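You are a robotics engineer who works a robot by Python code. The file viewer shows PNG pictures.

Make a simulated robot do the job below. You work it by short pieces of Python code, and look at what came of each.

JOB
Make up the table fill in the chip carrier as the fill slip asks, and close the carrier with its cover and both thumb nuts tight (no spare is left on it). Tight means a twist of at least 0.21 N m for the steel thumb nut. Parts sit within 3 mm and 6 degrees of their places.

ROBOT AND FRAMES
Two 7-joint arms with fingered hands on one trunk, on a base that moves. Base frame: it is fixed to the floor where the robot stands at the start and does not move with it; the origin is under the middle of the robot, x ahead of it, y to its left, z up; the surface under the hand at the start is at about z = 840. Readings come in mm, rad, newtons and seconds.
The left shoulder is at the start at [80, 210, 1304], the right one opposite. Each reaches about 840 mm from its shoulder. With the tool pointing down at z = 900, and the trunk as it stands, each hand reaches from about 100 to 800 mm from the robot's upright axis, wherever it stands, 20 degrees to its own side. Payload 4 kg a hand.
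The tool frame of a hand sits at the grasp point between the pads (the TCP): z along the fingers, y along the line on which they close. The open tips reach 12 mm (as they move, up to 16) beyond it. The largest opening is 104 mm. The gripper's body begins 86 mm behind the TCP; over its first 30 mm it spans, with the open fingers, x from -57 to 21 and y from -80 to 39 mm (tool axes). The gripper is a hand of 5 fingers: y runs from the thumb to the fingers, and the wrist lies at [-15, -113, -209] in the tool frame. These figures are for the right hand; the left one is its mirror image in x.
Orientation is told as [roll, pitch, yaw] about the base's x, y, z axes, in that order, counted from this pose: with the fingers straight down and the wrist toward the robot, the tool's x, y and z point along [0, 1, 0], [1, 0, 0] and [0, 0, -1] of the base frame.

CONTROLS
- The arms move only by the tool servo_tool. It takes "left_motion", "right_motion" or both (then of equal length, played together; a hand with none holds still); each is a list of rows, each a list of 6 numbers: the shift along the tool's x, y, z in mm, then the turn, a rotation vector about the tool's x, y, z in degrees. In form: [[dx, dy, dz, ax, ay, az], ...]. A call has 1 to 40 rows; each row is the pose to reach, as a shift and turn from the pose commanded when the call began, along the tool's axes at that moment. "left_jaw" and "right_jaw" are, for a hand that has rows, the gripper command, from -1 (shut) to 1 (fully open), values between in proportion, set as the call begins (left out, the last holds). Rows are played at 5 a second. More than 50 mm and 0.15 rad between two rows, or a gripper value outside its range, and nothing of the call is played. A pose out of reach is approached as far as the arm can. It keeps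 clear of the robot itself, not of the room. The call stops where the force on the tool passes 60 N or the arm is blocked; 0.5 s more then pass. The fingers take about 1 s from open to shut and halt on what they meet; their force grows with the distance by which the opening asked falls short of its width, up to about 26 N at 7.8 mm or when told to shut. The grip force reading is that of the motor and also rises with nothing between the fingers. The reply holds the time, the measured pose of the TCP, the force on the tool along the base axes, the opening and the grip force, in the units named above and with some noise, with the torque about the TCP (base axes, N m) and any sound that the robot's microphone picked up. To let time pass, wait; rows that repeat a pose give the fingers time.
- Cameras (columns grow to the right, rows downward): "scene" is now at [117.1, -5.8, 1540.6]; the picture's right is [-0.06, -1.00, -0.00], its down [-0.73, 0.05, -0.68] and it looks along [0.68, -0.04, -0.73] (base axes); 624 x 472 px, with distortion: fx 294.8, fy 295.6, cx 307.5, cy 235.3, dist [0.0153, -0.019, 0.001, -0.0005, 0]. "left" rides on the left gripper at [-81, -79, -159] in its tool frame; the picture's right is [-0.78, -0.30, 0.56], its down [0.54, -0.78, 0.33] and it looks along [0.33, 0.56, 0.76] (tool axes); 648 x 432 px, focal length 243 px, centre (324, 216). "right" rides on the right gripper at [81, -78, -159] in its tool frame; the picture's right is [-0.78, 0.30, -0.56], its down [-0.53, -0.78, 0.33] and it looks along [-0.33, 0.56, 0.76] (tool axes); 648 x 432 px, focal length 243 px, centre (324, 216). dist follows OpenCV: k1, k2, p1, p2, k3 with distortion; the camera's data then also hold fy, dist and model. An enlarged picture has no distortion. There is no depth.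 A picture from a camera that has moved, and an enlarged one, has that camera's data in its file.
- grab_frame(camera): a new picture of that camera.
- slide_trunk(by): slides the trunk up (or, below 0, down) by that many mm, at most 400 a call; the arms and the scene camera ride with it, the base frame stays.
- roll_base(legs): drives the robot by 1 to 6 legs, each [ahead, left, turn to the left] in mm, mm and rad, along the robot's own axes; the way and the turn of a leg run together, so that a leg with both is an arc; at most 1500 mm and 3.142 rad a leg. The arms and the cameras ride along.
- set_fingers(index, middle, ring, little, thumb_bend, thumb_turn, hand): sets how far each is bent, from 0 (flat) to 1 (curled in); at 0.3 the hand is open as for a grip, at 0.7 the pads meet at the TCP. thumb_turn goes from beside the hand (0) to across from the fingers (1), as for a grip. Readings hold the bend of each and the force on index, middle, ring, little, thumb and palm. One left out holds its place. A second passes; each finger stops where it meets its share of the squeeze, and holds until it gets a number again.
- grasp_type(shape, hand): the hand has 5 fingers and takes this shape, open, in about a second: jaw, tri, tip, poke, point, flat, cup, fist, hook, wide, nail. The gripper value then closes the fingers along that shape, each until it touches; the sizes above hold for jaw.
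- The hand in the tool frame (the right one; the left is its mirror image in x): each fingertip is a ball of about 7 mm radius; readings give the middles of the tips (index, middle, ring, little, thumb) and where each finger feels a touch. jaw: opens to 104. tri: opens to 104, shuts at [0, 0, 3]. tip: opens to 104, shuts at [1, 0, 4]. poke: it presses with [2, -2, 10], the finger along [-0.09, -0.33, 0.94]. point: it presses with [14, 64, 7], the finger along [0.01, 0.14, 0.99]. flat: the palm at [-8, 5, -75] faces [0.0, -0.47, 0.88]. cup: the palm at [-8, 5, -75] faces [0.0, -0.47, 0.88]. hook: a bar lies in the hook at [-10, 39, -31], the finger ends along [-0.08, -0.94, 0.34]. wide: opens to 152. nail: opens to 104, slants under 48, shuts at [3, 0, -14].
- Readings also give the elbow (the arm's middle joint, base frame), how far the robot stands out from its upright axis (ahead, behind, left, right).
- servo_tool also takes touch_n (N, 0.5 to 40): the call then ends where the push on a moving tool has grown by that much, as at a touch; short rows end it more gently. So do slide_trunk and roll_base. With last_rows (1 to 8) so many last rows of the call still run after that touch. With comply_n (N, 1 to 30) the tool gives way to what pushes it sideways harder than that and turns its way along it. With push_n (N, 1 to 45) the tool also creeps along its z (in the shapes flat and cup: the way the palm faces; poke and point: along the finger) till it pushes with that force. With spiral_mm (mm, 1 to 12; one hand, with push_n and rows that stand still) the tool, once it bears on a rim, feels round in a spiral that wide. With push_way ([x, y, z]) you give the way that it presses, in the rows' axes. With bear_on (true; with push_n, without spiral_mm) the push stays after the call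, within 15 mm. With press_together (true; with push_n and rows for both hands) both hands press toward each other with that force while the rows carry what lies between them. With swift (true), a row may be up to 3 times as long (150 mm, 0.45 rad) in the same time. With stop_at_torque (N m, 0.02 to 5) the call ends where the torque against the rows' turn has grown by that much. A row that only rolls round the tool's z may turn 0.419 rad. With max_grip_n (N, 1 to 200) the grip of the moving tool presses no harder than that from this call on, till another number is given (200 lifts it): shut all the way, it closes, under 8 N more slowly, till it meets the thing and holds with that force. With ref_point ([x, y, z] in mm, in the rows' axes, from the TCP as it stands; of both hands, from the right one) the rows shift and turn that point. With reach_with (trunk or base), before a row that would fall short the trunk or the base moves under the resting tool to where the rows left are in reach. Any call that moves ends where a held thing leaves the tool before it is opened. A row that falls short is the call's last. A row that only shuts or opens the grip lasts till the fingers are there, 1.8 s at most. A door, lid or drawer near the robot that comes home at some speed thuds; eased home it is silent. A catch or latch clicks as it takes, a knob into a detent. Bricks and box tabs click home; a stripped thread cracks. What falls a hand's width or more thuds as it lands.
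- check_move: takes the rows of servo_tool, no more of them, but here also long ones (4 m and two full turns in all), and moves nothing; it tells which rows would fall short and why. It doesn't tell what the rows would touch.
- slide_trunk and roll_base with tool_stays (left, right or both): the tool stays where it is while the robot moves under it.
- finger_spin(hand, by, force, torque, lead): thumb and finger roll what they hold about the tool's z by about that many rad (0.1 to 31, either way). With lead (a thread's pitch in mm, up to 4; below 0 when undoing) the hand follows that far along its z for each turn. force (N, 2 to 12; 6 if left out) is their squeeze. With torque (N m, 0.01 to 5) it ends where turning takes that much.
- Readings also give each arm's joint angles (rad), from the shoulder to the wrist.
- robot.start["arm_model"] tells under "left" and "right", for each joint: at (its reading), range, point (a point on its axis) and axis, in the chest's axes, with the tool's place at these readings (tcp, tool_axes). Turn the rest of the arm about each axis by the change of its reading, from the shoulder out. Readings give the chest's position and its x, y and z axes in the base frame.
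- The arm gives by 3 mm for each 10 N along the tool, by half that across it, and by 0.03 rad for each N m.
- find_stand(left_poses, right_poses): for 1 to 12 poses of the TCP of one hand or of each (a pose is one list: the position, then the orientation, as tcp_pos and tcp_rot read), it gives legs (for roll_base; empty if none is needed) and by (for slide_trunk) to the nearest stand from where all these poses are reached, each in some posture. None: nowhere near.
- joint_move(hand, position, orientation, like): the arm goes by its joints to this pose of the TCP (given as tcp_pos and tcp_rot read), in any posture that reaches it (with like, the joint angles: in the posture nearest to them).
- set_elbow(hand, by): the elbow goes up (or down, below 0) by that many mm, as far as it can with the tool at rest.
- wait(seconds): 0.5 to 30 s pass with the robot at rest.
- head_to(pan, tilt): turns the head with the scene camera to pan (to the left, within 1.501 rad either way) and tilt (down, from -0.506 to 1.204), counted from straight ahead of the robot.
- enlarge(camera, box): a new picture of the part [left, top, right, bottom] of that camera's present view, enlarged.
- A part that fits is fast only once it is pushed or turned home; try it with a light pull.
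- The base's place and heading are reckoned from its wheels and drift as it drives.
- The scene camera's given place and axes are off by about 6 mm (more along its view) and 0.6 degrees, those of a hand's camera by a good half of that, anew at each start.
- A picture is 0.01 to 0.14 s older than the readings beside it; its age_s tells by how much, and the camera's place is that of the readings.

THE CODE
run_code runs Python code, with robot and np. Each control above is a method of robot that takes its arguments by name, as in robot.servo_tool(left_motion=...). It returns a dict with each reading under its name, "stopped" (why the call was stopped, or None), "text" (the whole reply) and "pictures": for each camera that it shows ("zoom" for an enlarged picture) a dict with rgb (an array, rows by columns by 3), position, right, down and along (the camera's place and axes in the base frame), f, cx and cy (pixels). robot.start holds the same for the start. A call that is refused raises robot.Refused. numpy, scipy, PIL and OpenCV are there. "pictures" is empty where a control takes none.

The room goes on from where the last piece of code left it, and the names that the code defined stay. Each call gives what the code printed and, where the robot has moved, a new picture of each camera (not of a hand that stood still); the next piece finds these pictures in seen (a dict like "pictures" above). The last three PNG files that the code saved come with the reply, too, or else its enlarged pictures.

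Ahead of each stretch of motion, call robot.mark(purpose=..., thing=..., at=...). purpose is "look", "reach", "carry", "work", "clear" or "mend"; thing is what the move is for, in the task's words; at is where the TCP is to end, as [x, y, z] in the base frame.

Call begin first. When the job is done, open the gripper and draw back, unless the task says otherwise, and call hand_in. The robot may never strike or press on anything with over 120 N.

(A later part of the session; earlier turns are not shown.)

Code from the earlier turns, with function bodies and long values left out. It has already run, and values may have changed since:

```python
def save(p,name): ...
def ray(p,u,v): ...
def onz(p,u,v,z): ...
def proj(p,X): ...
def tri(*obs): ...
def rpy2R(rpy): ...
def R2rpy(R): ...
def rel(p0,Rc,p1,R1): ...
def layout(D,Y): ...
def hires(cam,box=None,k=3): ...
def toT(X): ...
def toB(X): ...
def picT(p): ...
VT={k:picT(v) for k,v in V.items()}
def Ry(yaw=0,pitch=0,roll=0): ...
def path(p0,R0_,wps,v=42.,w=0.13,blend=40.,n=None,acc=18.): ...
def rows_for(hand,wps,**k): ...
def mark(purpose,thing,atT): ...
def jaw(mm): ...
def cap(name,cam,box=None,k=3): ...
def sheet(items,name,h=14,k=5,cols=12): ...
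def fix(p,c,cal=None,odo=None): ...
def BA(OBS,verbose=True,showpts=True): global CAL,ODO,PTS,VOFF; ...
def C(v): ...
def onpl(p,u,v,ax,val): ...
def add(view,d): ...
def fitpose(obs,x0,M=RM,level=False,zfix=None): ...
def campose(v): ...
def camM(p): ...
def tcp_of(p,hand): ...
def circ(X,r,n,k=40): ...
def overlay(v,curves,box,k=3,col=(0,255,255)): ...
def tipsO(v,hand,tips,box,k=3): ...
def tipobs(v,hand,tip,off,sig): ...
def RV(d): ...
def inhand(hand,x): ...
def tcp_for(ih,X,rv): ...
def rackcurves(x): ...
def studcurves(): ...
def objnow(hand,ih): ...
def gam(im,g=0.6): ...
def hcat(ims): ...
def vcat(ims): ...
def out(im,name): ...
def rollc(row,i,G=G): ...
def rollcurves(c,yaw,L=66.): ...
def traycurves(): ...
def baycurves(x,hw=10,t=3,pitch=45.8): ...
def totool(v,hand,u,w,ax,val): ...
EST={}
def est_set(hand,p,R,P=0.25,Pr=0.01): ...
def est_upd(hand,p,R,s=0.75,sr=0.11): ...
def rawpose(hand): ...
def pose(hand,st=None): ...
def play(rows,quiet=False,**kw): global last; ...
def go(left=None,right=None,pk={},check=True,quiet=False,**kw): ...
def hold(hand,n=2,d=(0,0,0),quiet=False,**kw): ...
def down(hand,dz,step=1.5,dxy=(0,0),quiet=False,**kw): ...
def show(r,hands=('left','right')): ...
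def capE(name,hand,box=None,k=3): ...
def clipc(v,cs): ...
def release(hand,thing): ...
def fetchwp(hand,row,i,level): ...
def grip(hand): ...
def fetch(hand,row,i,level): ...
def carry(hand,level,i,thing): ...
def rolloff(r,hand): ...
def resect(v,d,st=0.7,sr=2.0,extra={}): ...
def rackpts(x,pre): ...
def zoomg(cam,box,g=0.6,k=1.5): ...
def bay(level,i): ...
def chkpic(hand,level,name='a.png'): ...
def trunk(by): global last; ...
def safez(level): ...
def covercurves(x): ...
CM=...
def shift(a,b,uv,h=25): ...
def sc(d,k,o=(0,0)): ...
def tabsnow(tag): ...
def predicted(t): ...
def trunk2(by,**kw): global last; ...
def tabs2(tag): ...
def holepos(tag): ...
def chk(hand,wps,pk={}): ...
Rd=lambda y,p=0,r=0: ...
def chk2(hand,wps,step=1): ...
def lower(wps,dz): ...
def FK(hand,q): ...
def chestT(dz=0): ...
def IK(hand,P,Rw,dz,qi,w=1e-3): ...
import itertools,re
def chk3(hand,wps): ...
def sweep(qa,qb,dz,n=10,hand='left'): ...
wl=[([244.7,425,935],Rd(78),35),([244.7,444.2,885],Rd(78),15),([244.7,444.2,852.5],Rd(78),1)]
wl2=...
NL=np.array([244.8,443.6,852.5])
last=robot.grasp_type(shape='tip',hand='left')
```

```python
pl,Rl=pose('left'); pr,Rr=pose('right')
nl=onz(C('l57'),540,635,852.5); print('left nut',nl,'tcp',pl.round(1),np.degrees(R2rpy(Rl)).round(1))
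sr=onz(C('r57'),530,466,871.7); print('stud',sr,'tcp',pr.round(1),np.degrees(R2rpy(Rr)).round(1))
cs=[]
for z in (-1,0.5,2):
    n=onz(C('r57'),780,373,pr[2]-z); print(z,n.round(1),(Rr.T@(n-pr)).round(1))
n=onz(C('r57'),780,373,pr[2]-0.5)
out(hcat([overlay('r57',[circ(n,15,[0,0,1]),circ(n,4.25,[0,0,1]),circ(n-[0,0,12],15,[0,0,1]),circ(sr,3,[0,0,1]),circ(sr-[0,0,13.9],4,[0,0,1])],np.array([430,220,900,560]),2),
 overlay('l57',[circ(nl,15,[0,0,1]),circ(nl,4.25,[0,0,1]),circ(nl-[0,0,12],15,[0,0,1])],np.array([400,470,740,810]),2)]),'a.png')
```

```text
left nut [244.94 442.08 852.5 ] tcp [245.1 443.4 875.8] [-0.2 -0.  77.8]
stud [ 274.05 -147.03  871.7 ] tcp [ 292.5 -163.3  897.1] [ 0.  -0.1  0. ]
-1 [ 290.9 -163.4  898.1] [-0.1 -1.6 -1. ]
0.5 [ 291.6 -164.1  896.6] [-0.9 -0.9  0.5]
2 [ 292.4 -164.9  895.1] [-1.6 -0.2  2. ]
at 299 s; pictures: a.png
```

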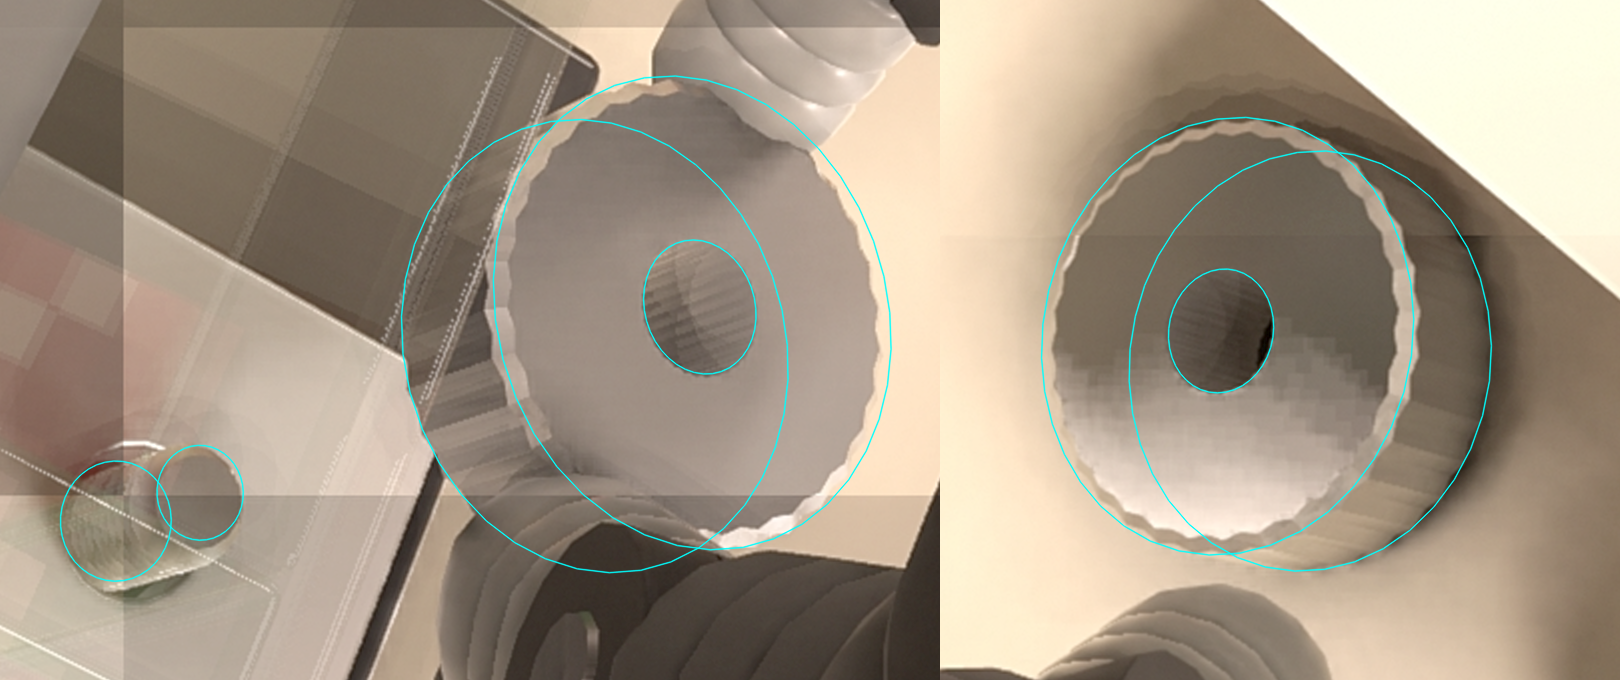

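```python
mark('reach','left thumb nut',[245.0,443.0,852.6])
go(left=[([245.0,443.0,862],Rd(78),5),([245.0,443.0,852.7],Rd(78))],right=[([277,-148,892],Rd(0),6),([275.2,-146.2,887],Rd(0))],pk=dict(v=9,acc=5))
hold('left',2,left_jaw=-1,max_grip_n=10)
print(last['left_fingertips'],last['left_grip_force'])
capE('l58','left',[250,170,420,340],6); capE('r58','right',[230,200,380,350],6)
cap('s58','scene',[320,240,424,318],6)
save(VT['l58'],'a.png'); save(VT['r58'],'b.png'); save(VT['s58'],'c.png')
```

```text
t=300.1 
  left T [244.8 443.2 852.5] rpy [ 0.23  0.17 78.09] F [0.1, 0.4, -0.4] M [0.02, 0.01, 0.02] open 45.5 ff [0.0, 0.0, 0.0, 0.0, 0.0] elb [ -41.  165. 1047.]
  right T [ 276.  -147.5  887.2] rpy [ 0.   -0.17  0.06] F [-0.3, 0.3, -1.0] M [-0.04, 0.02, -0.02] open 23.8 ff [8.9, 0.0, 0.0, 8.9, 0.0] elb [-138. -136. 1126.]
   touch [[0.1, 14.0, 4.0], None, None, None, [-0.9, -15.8, 2.9]]
t=302.0 
  left T [244.6 443.3 852.5] rpy [ 0.23  0.17 78.15] F [-0.5, 0.8, -0.3] M [0.0, 0.0, 0.02] open 27.0 ff [8.2, 0.1, 0.0, 8.2, 0.0] elb [ -41.  165. 1047.]
   touch [[-1.1, 13.7, 3.6], None, None, None, [0.2, -14.2, 1.8]]
  > left_mean force: [-0.06, -0.22, -0.11]
[[-0.1, 20.2, 4.5], [8.5, -4.2, -52.9], [25.0, -7.1, -61.2], [36.1, -8.0, -66.6], [0.0, -20.1, 2.4]] 9.9
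at 302 s; pictures: scene, right, left, a.png, b.png, c.png
```

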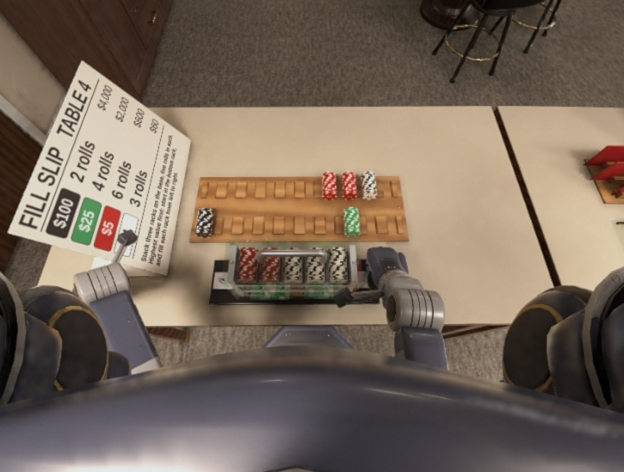

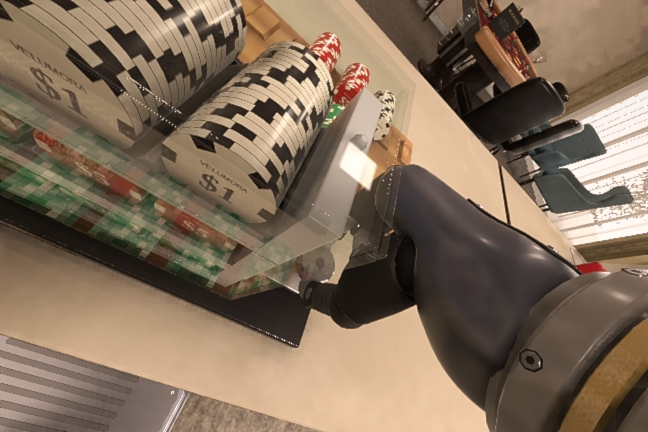

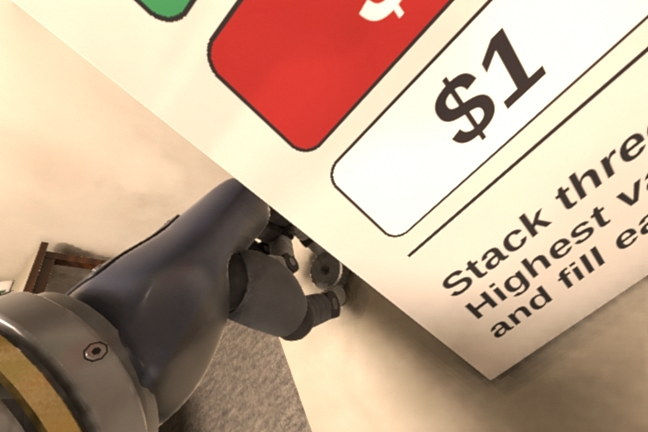

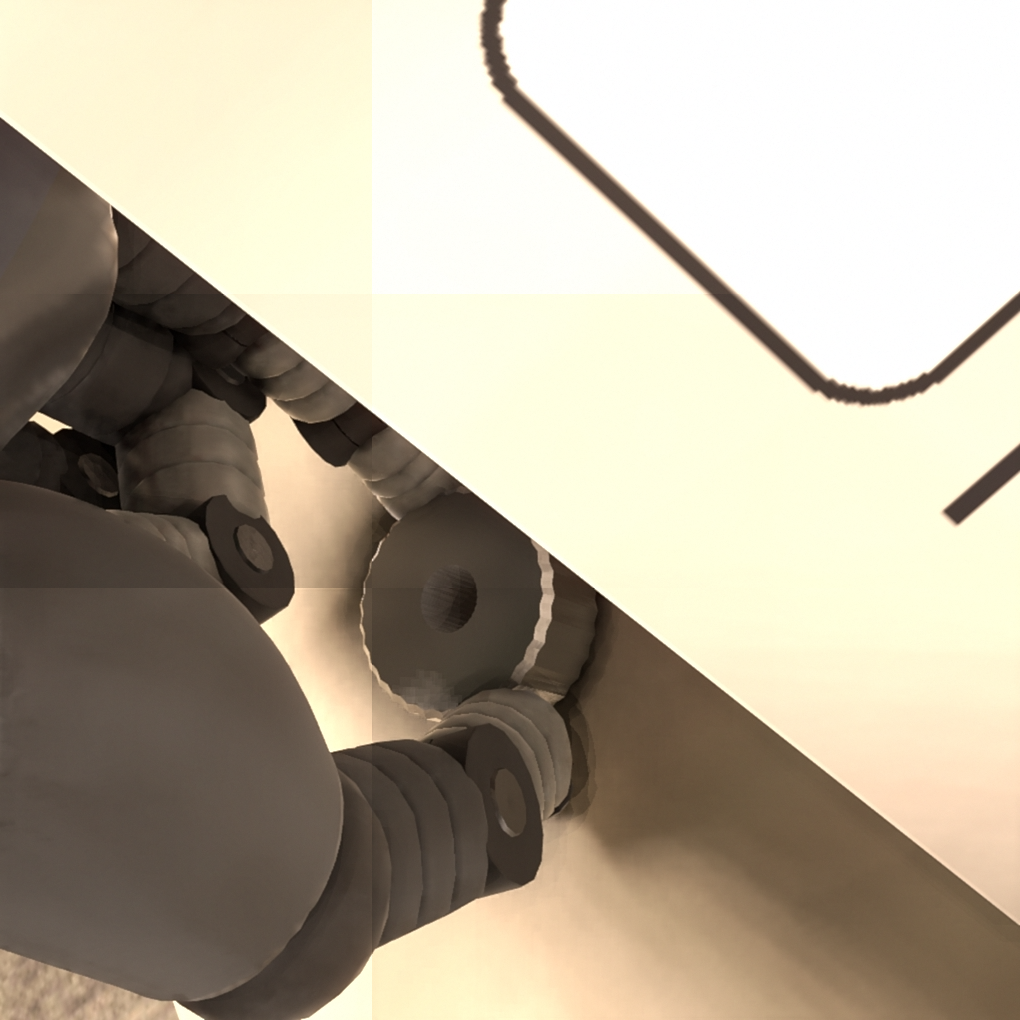

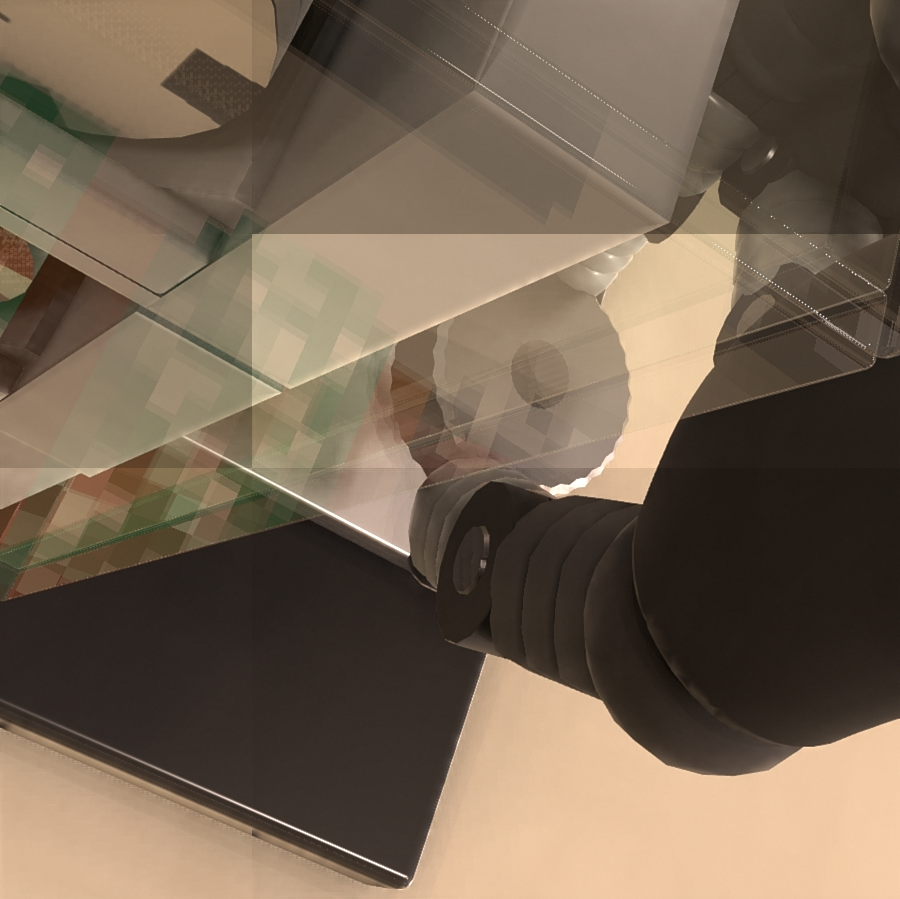

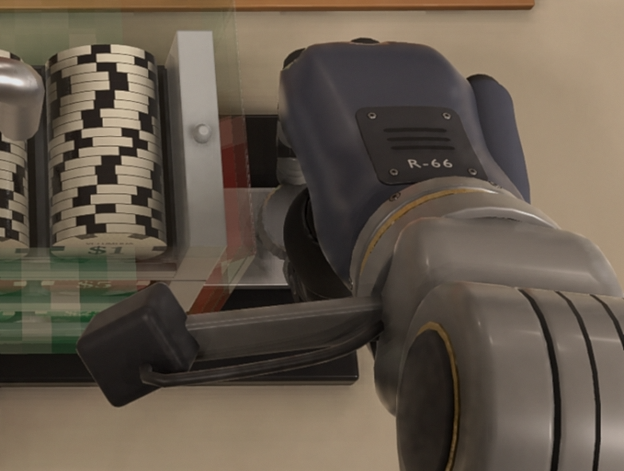

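```python
def handpts(hand):
    P=[]
    for x in (-24,0,30,58):
        for y in (-60,-20,20,45):
            for z in (-60,-90,-125): P.append((x,y,z,0))
    for x in (-21,20,57): P+= [(x,-80,-90,0),(x,-80,-116,0)]
    P+=[(0,20,4,8),(-3,38,-30,11),(0,-20,3,8),(-3,-42,-30,14),(0,0,6,15),(15,-113,-209,55),(-81,-79,-159,26),(-40,-95,-180,12)]
    P=np.array(P,float)
    if hand=='right': P[:,0]*=-1
    return P
def dbox(X,lo,hi): return np.linalg.norm(np.maximum(np.maximum(lo-X,X-hi),0),axis=1)
def clear(hand,P,R):
    H=handpts(hand); X=P+H[:,:3]@R.T
    dc=(dbox(X,np.array([229,-108,852]),np.array([319,162,999]))-H[:,3]).min()
    u=np.array([0,0.6,1]); u/=np.linalg.norm(u); n=np.array([0,u[2],-u[1]]); Y=X-[288,342,842]
    L=np.c_[Y[:,0],Y@u,Y@n]; db=(dbox(L,np.array([0,0,-2]),np.array([420,300,2]))-H[:,3]).min()
    return round(dc,1),round(db,1)
wl=[([244.5,443,880],Rd(78),15),([246,360,905],Rd(76),40),([275,270,908],Rd(20),40),([290,221,897],Rd(0))]
for P,R in path(*pose('left'),wl,v=36,acc=12): print(P.round(0),np.degrees(R2rpy(R))[2].round(0),clear('left',P,R))
print(chk3('left',wl))
for yw in (-30,-20,-10,0,10,20,30): print(yw,clear('left',np.array([272,203,870.]),Rd(yw))[0],clear('right',np.array([274.3,-146.2,870.]),Rd(yw))[0])
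pl,Rl=pose('left'); n=onz(C('l58'),448,598,852.4); print(n,Rl.T@(n-pl))
print(proj(C('r58'),PTS['bNR'][None]), onz(C('r58'),409,880,851.2),PTS['bNR'], onz(C('r58'),540,374,pose('right')[0][2]-0.3),pose('right')[0])
```

```text
[245. 443. 862.] 78.0 (134.4, 24.5)
[245. 436. 881.] 78.0 (136.3, 17.2)
[245. 406. 891.] 77.0 (116.9, 9.4)
[246. 372. 901.] 75.0 (99.8, 7.0)
[250. 348. 905.] 68.0 (79.4, 13.3)
[254. 336. 906.] 61.0 (67.2, 16.4)
[257. 325. 906.] 54.0 (57.6, 25.9)
[261. 313. 907.] 47.0 (50.7, 35.5)
[265. 302. 907.] 40.0 (46.1, 42.5)
[269. 290. 907.] 32.0 (43.5, 46.2)
[272. 278. 908.] 25.0 (42.2, 55.9)
[277. 264. 906.] 18.0 (40.3, 69.4)
[282. 247. 903.] 11.0 (37.7, 85.2)
[286. 233. 900.] 5.0 (35.4, 99.4)
[289. 224. 898.] 1.0 (34.2, 108.2)
[290. 221. 897.] 0.0 (33.8, 111.2)
OK 9
-30 0.0 0.0
-20 3.1 2.9
-10 9.6 9.2
0 17.0 14.2
10 10.5 6.8
20 4.2 0.3
30 0.0 0.0
[245.31 442.84 852.4 ] [-0.53 -0.21  0.02]
[[408.05 872.72]] [ 220.23 -171.58  851.2 ] [ 220.96 -171.11  851.2 ] [ 274.4  -147.39  886.67] [ 275.51 -146.57  886.97]
at 302 s; pictures: scene
```

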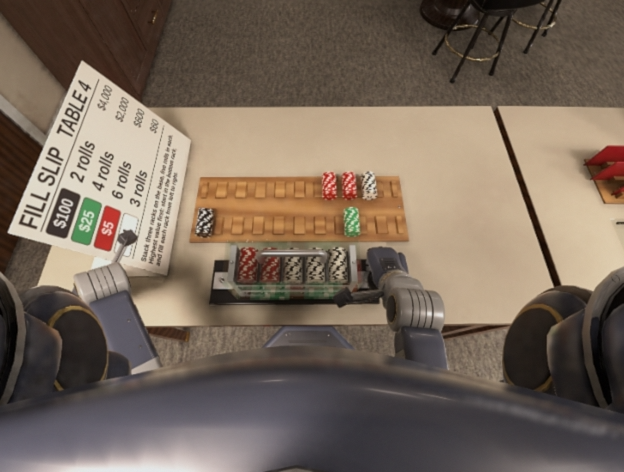

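```python
wl=[([242,442,880],Rd(78),15),([236,360,905],Rd(76),40),([275,270,908],Rd(20),40),([290,221,897],Rd(0))]
print(min(clear('left',P,R)[1] for P,R in path(*pose('left'),wl,v=36,acc=12)))
mark('carry','left thumb nut',[272.3,203.1,884])
go(left=wl,pk=dict(v=38,acc=13))
capE('l59','left',[268,200,458,350],6); save(VT['l59'],'a.png')
print(proj(C('l59'),PTS['stL'][None]))
mark('carry','right thumb nut',[275.1,-146.2,882])
down('right',9,step=1.5,dxy=(-0.4,0.5),touch_n=2.5)
print(last['text'][-200:])
capE('r59','right',[230,200,380,350],6); save(VT['r59'],'b.png')
```

```text
15.2
t=305.5 
  left T [290.7 222.1 898.7] rpy [0.11 0.   0.29] F [0.5, -0.7, -0.5] M [-0.01, 0.01, 0.02] open 26.7 ff [8.2, 0.0, 0.0, 8.2, 0.1] elb [-120.  290. 1111.]
   touch [[-0.8, 14.0, 4.1], None, None, None, [-0.1, -14.8, 2.8]]
[[597.07 511.81]]
t=306.9 
  right T [ 275.  -145.1  878.3] rpy [ 0.   -0.17  0.06] F [-0.2, -0.9, -1.0] M [0.04, -0.03, -0.02] open 23.8 ff [8.9, 0.1, 0.1, 9.0, 0.0] elb [-135. -136. 1126.]
   touch [[0.1, 14.3, 3.8], None, None, None, [0.2, -15.6, 3.4]]
3]
stands out: [335.0, 270.0, 350.0, 293.0]
chest position: [313.6, 30.8, 1321.6]
chest axes: [[0.9976, -0.0698, -0.0002], [0.0698, 0.9976, -0.0004], [0.0003, 0.0004, 1.0]]
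head pan, tilt: [0.0, 1.15]
at 307 s; pictures: scene, right, left, a.png, b.png
```

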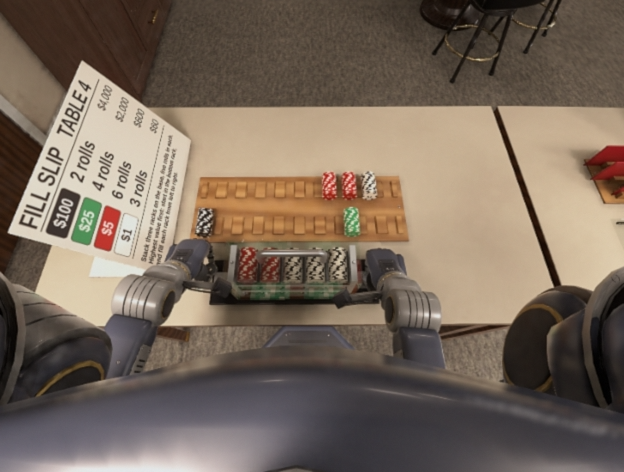

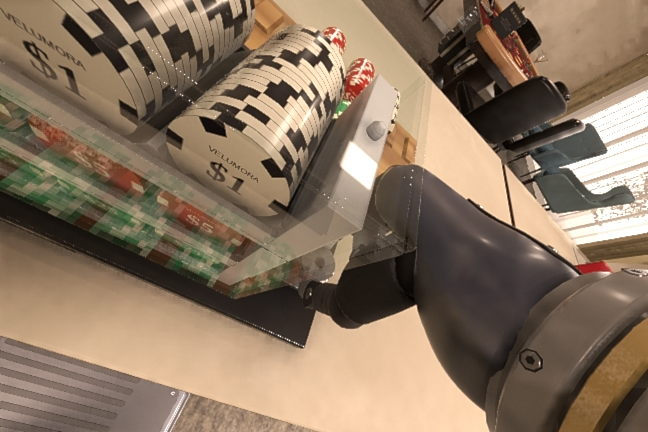

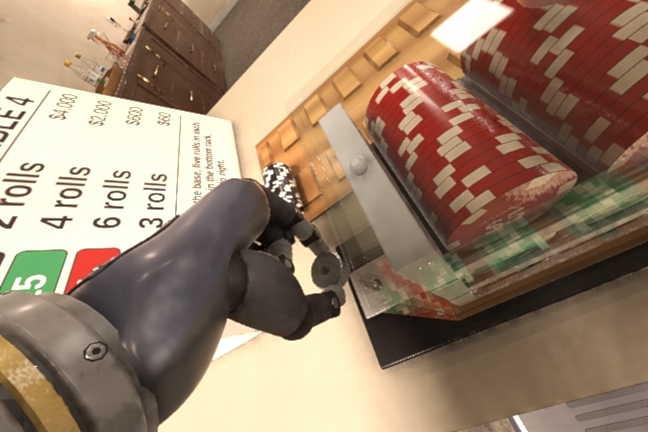

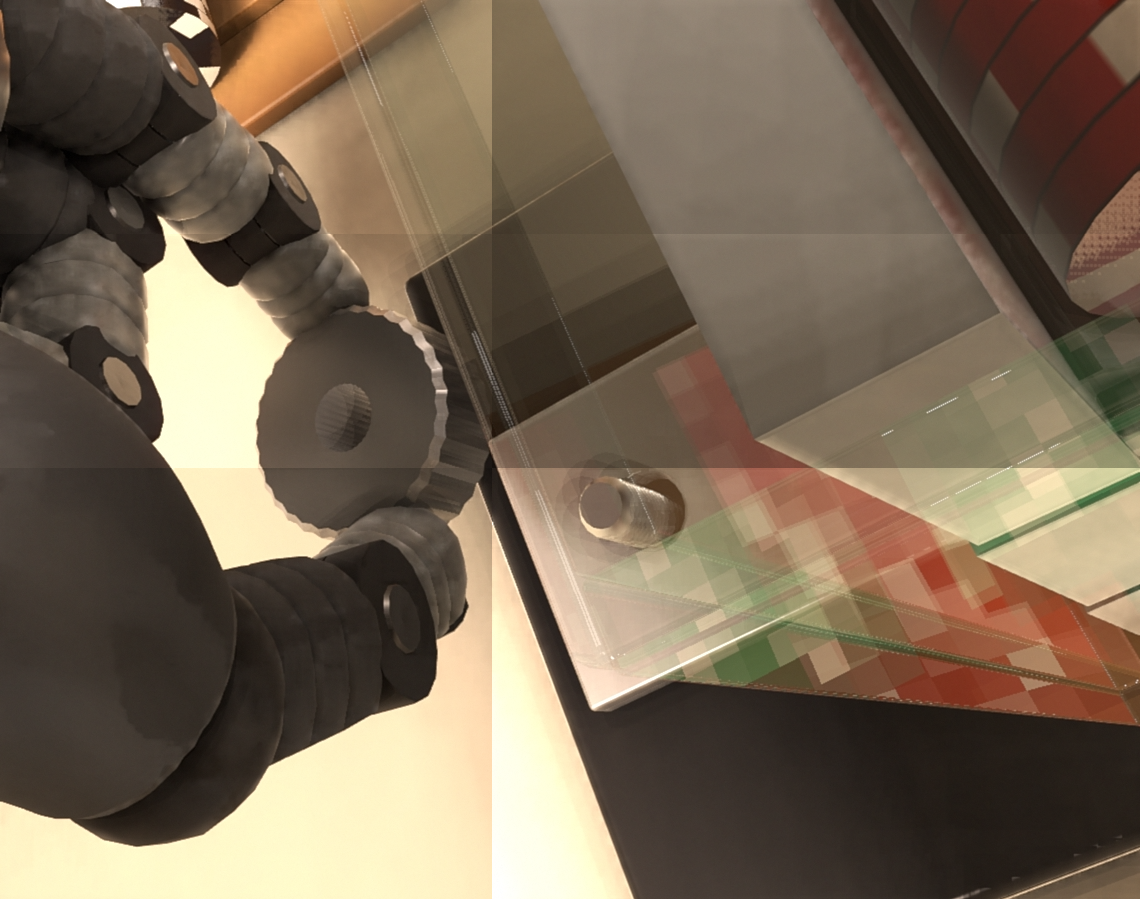

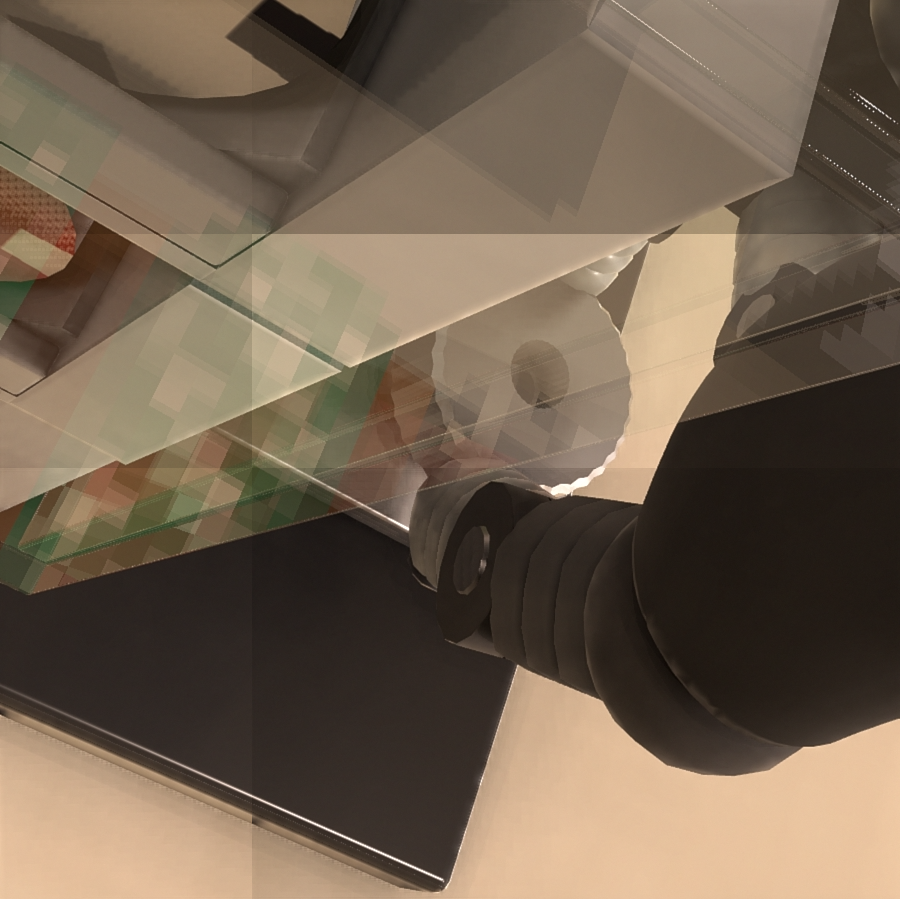

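```python
mark('carry','right thumb nut',[275.1,-146.2,874])
down('right',8,step=1.0,touch_n=2.5)
print(last['text'][-200:])
capE('r60','right',[230,200,380,350],6); save(VT['r60'],'b.png')
print(pose('right')[0])
```

```text
t=308.3 STOP: stopped in row 4 (right hand): the force on the tool changed by as much as was asked; the commanded pose now l
  right T [ 274.4 -146.7  876.7] rpy [ 0.   -0.17  0.06] F [-0.5, -1.4, -1.5] M [0.01, 0.04, 0.0] open 23.7 ff [9.0, 0.0, 0.1, 8.7, 0.1] elb [-135. -136. 1126.]
   touch [[-0.3, 13.6, 3.2], None, None, None, [-0.5, -15.2, 3.4]]
002, 1.0]]
head pan, tilt: [0.0, 1.15]
stopped in row 4 (right hand): the force on the tool changed by as much as was asked; the commanded pose now lies on the row's line, as far along as the tool got
[ 274.43 -146.58  875.57]
at 308 s; pictures: scene, b.png
```

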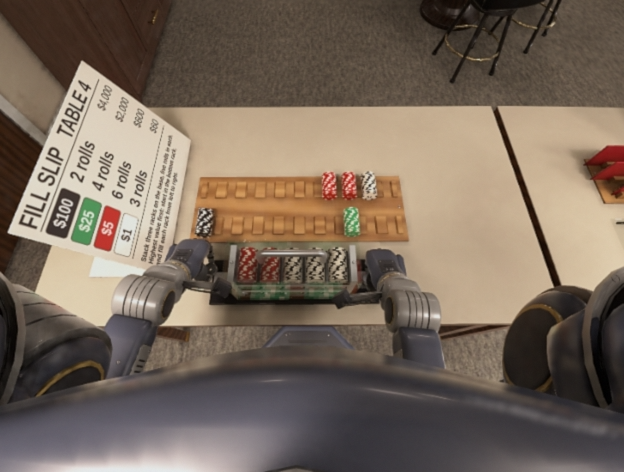

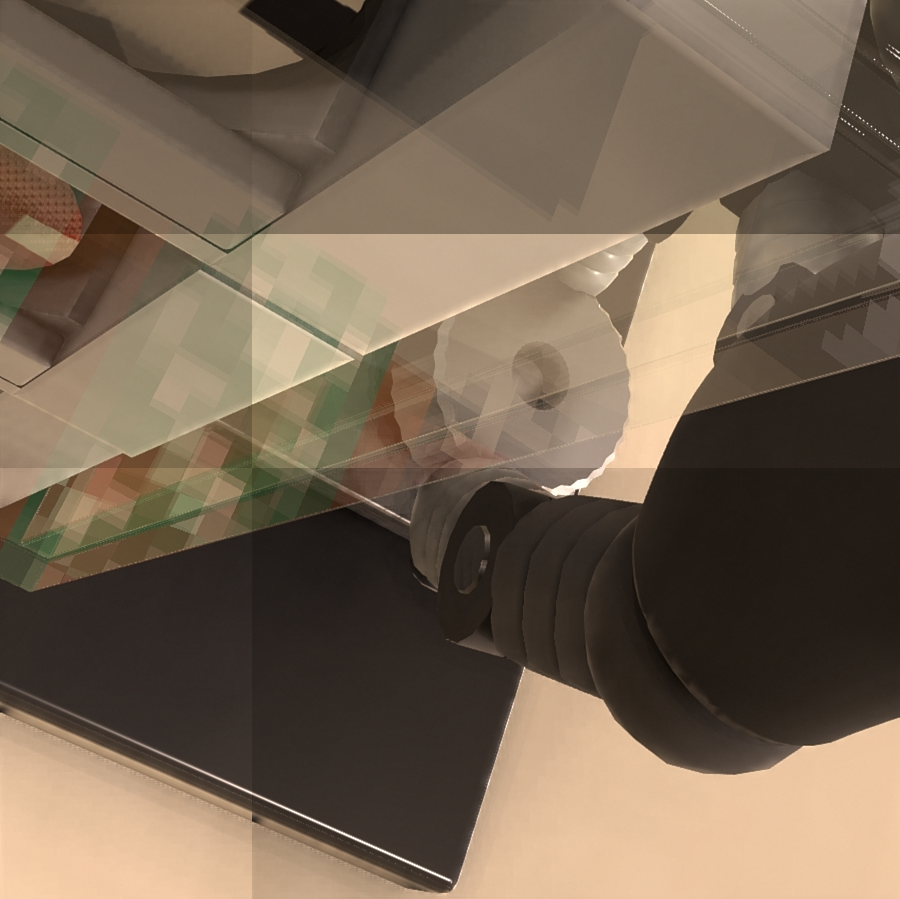

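```python
mark('work','right thumb nut',[274.6,-146.4,870.3])
last=robot.finger_spin(hand='right',by=6.3,force=6,torque=0.1,lead=1.25)
print(last['text'])
e=EST['right']; e['p']=e['p']-[0,0,1.25]; e['P']=e['P']+np.array([0.3,0.3,2]); est_upd('right',*pose('right',last),s=1.1,sr=0.15)
capE('r61','right',[230,200,380,350],6); save(VT['r61'],'b.png')
print(pose('right')[0])
```

```text
clock: 328.8
left_tcp_pos: [619.0, 234.6, 898.9]
left_tcp_rot: [0.002, 0.0, -0.069]
left_wrist_force: [-0.5, -0.7, -1.4]
left_ft_torque: [-0.01, 0.0, 0.01]
left_opening: 25.9
left_grip_force: 10.3
left_shape: tip
left_bend: [0.6, 1.0, 1.0, 1.0, 0.6, 1.0]
left_finger forces: [8.7, 0.0, 0.0, 0.0, 8.7, 0.0]
left_fingertips: [[0.1, 19.5, 3.9], [8.4, -3.3, -59.1], [26.9, -3.8, -66.1], [36.6, -6.3, -70.2], [0.0, -20.1, 2.4]]
left_touch: [[-0.6, 15.5, 4.3], -, -, -, [0.8, -13.9, 2.2]]
left_joint angles: [-0.412, -0.737, 0.312, 2.199, 0.077, -0.852, 0.215]
left_elbow: [214.8, 328.8, 1112.8]
right_tcp_pos: [579.9, -132.6, 874.9]
right_tcp_rot: [0.0, -0.003, -0.065]
right_wrist_force: [0.5, 0.1, -0.2]
right_ft_torque: [0.01, 0.04, 0.01]
right_opening: 31.0
right_grip_force: 0.0
right_shape: tip
right_bend: [0.58, 0.96, 0.98, 0.99, 0.59, 1.0]
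right_finger forces: [0.0, 0.0, 0.0, 0.0, 0.1, 0.0]
right_fingertips: [[5.5, 21.3, 3.5], [-7.7, -3.1, -51.4], [-25.2, -5.4, -58.9], [-36.8, -6.7, -64.7], [-5.5, -23.5, 3.4]]
right_joint angles: [0.363, -0.796, -0.344, 2.131, -0.183, -0.726, -0.105]
right_elbow: [171.2, -94.9, 1125.5]
trunk travel left (down, up): [-696.0, 144.0]
robot x, y, heading: [314.0, 32.5, -0.073]
stands out: [335.0, 270.0, 350.0, 293.0]
chest position: [313.5, 30.9, 1321.6]
chest axes: [[0.9976, -0.0698, -0.0002], [0.0698, 0.9976, -0.0005], [0.0002, 0.0005, 1.0]]
head pan, tilt: [0.0, 1.15]
fingers rolled: 6.301
strokes: 10
[ 275.24 -146.94  874.01]
at 329 s; pictures: scene, right, b.png
```

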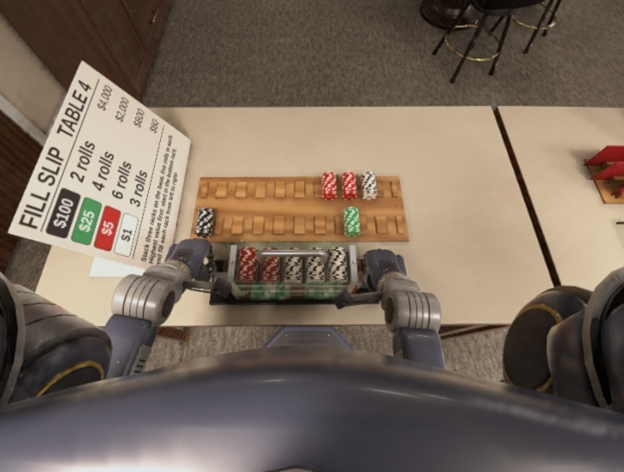

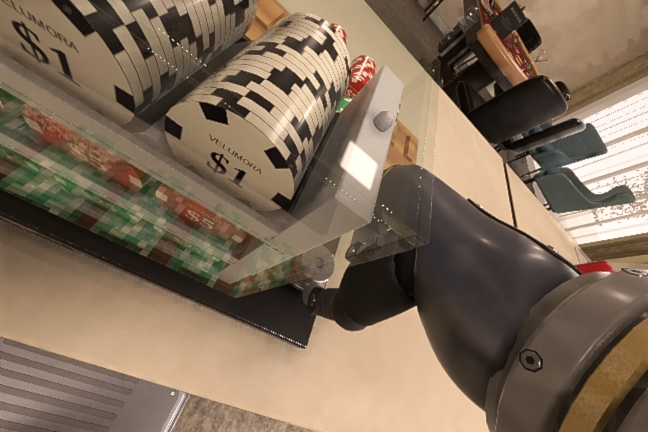

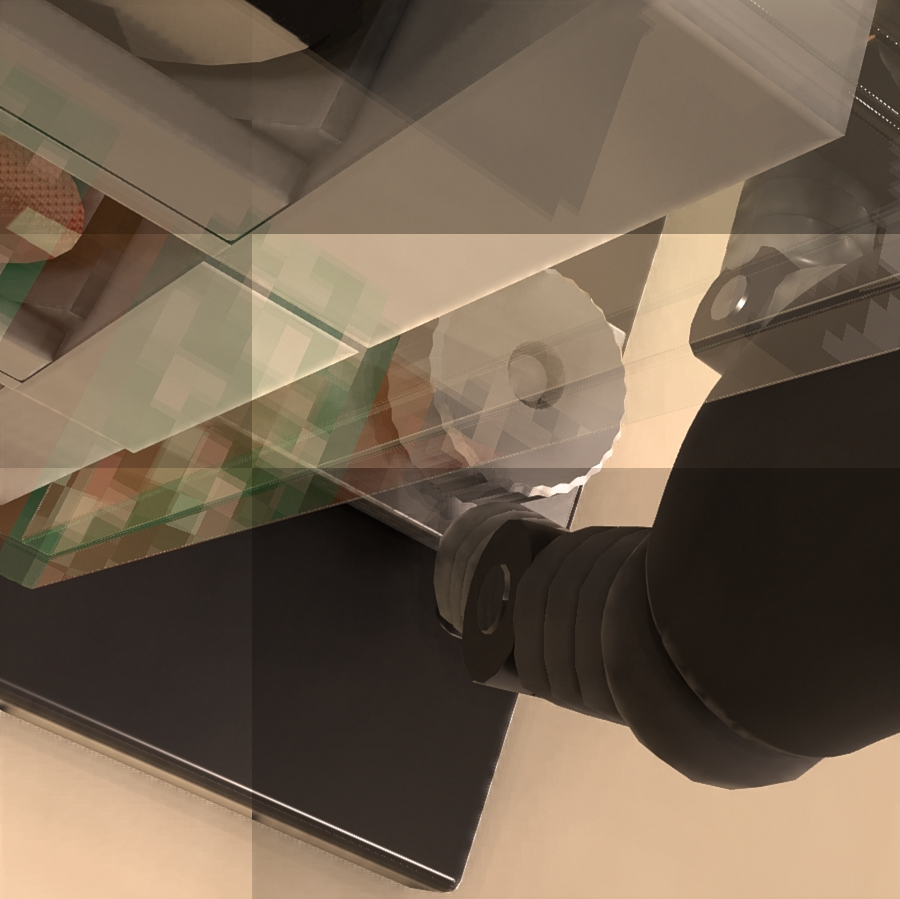

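```python
def spin(hand,by,**kw):
    global last
    last=robot.finger_spin(hand=hand,by=by,**kw)
    t=last['text']; print(t[t.index('head pan'):])
    rolled=float(re.search(r'fingers rolled: ([-\d.]+)',t).group(1))
    e=EST[hand]; e['p']=e['p']-[0,0,kw.get('lead',0)*rolled/2/np.pi]; e['P']=e['P']+np.array([0.3,0.3,2]); est_upd(hand,*pose(hand,last),s=1.1,sr=0.15)
    show(last,[hand]); print(last[hand+'_fingertips'])
spin('right',18.8,force=6,torque=0.1,lead=1.25)
capE('r62','right',[230,200,380,350],6); save(VT['r62'],'b.png')
print(pose('right')[0])
```

```text
head pan, tilt: [0.0, 1.15]
fingers rolled: 14.102
strokes: 21
stopped: the twist at the wrist rose to the torque asked for
t=400.2 STOP: the twist at the wrist rose to the torque asked for
  right T [ 275.  -145.4  870.9] rpy [ 0.   -0.11 21.03] F [-0.1, -0.5, 0.2] M [0.01, -0.02, 0.0] open 34.1 ff [0.0, 0.0, 0.0, 0.0, 0.0] elb [-125. -224. 1100.]
  > right_mean force: [-0.07, 0.04, 0.16]
  > fingers rolled: 14.102
  > strokes: 21
[[0.5, 23.4, 4.3], [-7.8, -4.0, -47.3], [-26.1, -5.6, -55.9], [-35.5, -7.5, -63.0], [0.6, -24.7, 2.7]]
[ 274.92 -146.04  871.15]
at 400 s; pictures: scene, right, b.png
```

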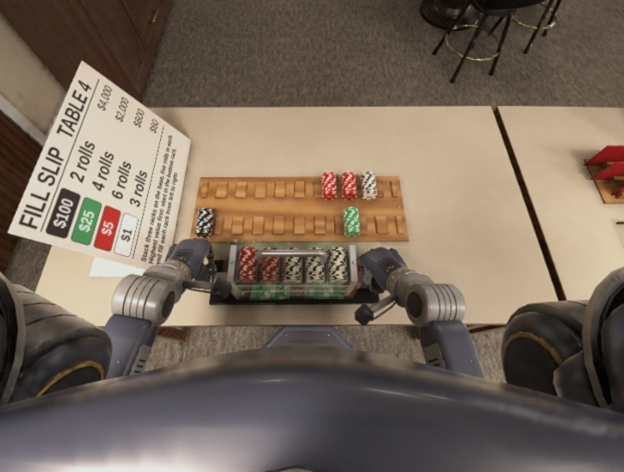

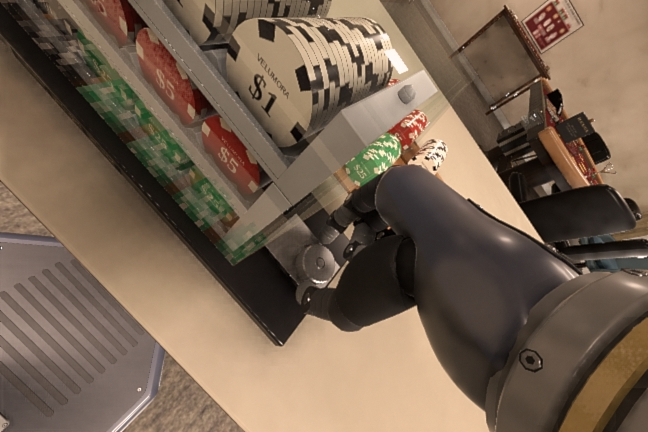

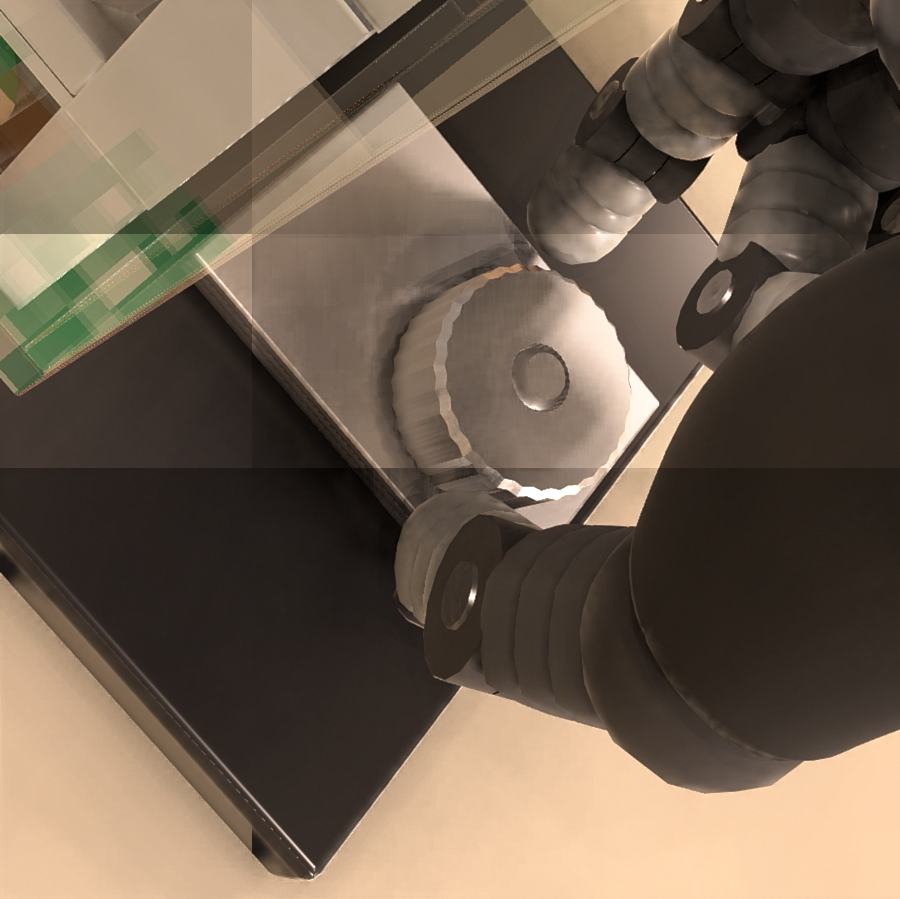

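```python
pr,Rr=pose('right'); n=onz(C('r62'),541,377,871.0); off=Rr.T@(n-pr); print(n,off)
mark('work','right thumb nut',pr)
hold('right',3,right_jaw=-1,max_grip_n=24)
print(last['right_ft_torque'],last['right_grip_force'])
rows=[[0,0,0,0,0,1.5*(i+1)] for i in range(22)]
last=robot.servo_tool(right_motion=rows,stop_at_torque=0.28,ref_point=[float(off[0]),float(off[1]),0.])
show(last,['right']); print(last['text'][-300:]); print(last['right_ft_torque'],last['right_fingertips'])
est_set('right',*pose('right',last),P=0.6,Pr=0.02)
capE('r63','right',[230,200,380,350],6); save(VT['r63'],'b.png')
```

```text
[ 273.56 -147.18  871.  ] [-1.01 -1.46  0.15]
t=402.4 
  right T [ 274.9 -146.1  871.5] rpy [ 0.   -0.11 21.14] F [-1.1, 2.1, 0.3] M [0.02, 0.01, 0.12] open 22.3 ff [22.9, 0.0, 0.0, 23.2, 0.0] elb [-123. -226. 1102.]
   touch [[-1.4, 14.5, 1.7], None, None, None, [0.5, -15.4, 2.7]]
  > right_mean force: [-0.83, 0.37, -0.09]
[0.02, 0.01, 0.12] 24.3
t=408.9 
  right T [ 277.2 -145.9  872.2] rpy [  0.11  -0.11 -11.17] F [-0.8, 3.6, -0.8] M [0.01, -0.03, 0.29] open 21.3 ff [23.1, 0.0, 0.0, 24.9, 0.1] elb [-137. -128. 1129.]
   touch [[1.0, 14.5, 3.4], None, None, None, [0.0, -15.5, 3.5]]
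[0.0, -2.443]
trunk travel left (down, up): [-696.0, 144.0]
robot x, y, heading: [314.0, 32.4, -0.073]
stands out: [335.0, 270.0, 350.0, 294.0]
chest position: [313.5, 31.4, 1321.8]
chest axes: [[0.9976, -0.0699, -0.0002], [0.0699, 0.9976, -0.0009], [0.0002, 0.0009, 1.0]]
head pan, tilt: [0.0, 1.15]
[0.01, -0.03, 0.29] [[-0.3, 17.1, 3.0], [-8.2, -2.5, -58.1], [-25.5, -3.8, -64.4], [-36.9, -6.6, -70.3], [0.2, -20.7, 2.6]]
at 409 s; pictures: scene, right, b.png
```

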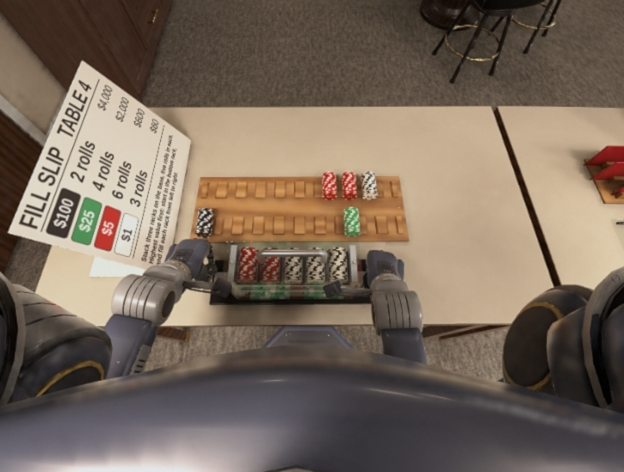

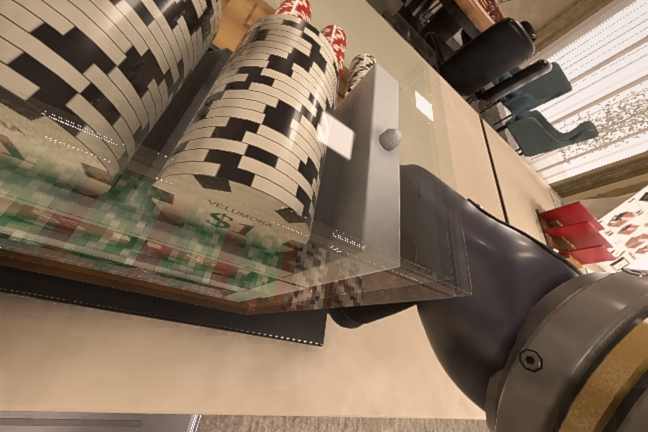

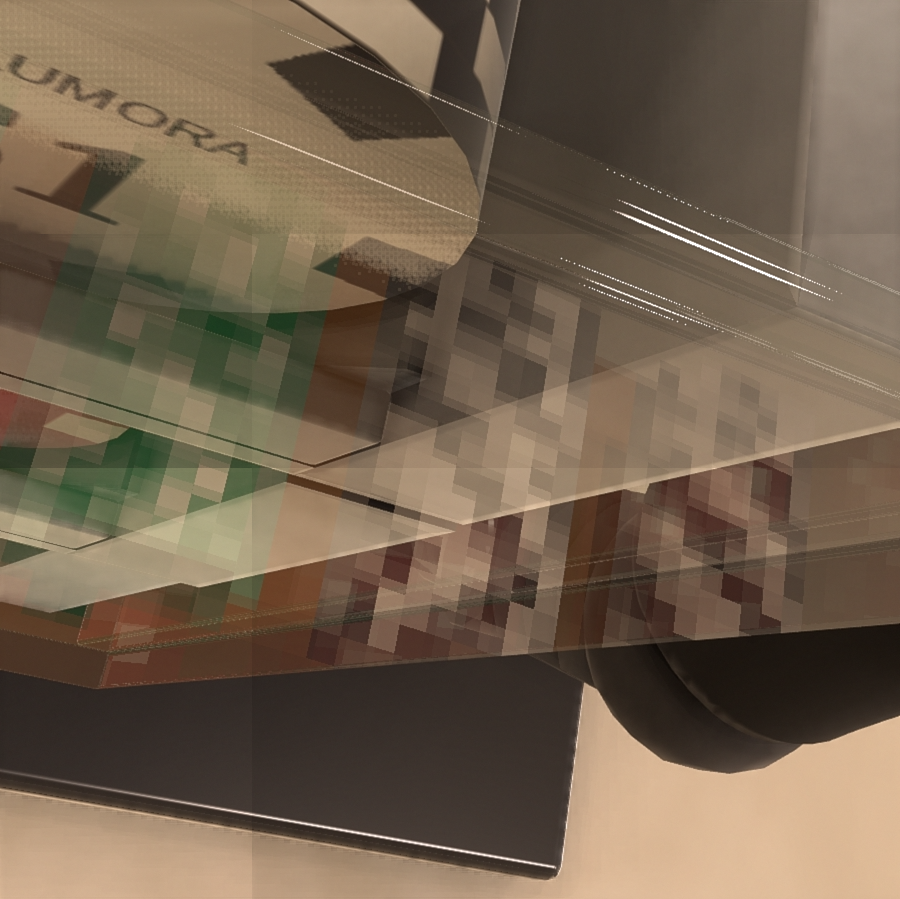

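```python
T=[]
for i in range(2):
    last=robot.wait(seconds=0.5); T.append(last['right_ft_torque']); print(last['right_ft_torque'],last['right_mean force'],last['right_touch'],last['right_finger forces'])
for i in range(4):
    r_=robot.grab_frame(camera='scene'); print([k for k in r_.keys()][:30] if i==0 else '', r_.get('right_ft_torque'))
cap('s63','scene',[320,240,424,318],6); save(VT['s63'],'a.png')
```

```text
[0.02, -0.03, 0.25] [-1.06, 2.83, -0.53] [[0.2, 14.0, 2.7], None, None, None, [0.1, -15.6, 2.9]] [23.1, 0.0, 0.1, 0.1, 24.8, 0.1]
[-0.02, 0.0, 0.2] [-0.99, 3.06, -0.01] [[-0.4, 14.5, 3.0], None, None, None, [-0.7, -16.5, 3.3]] [23.1, 0.0, 0.1, 0.0, 24.7, 0.1]
['stopped', 'text', 'taken', 'pictures'] None
 None
 None
 None
at 410 s; pictures: scene, a.png
```

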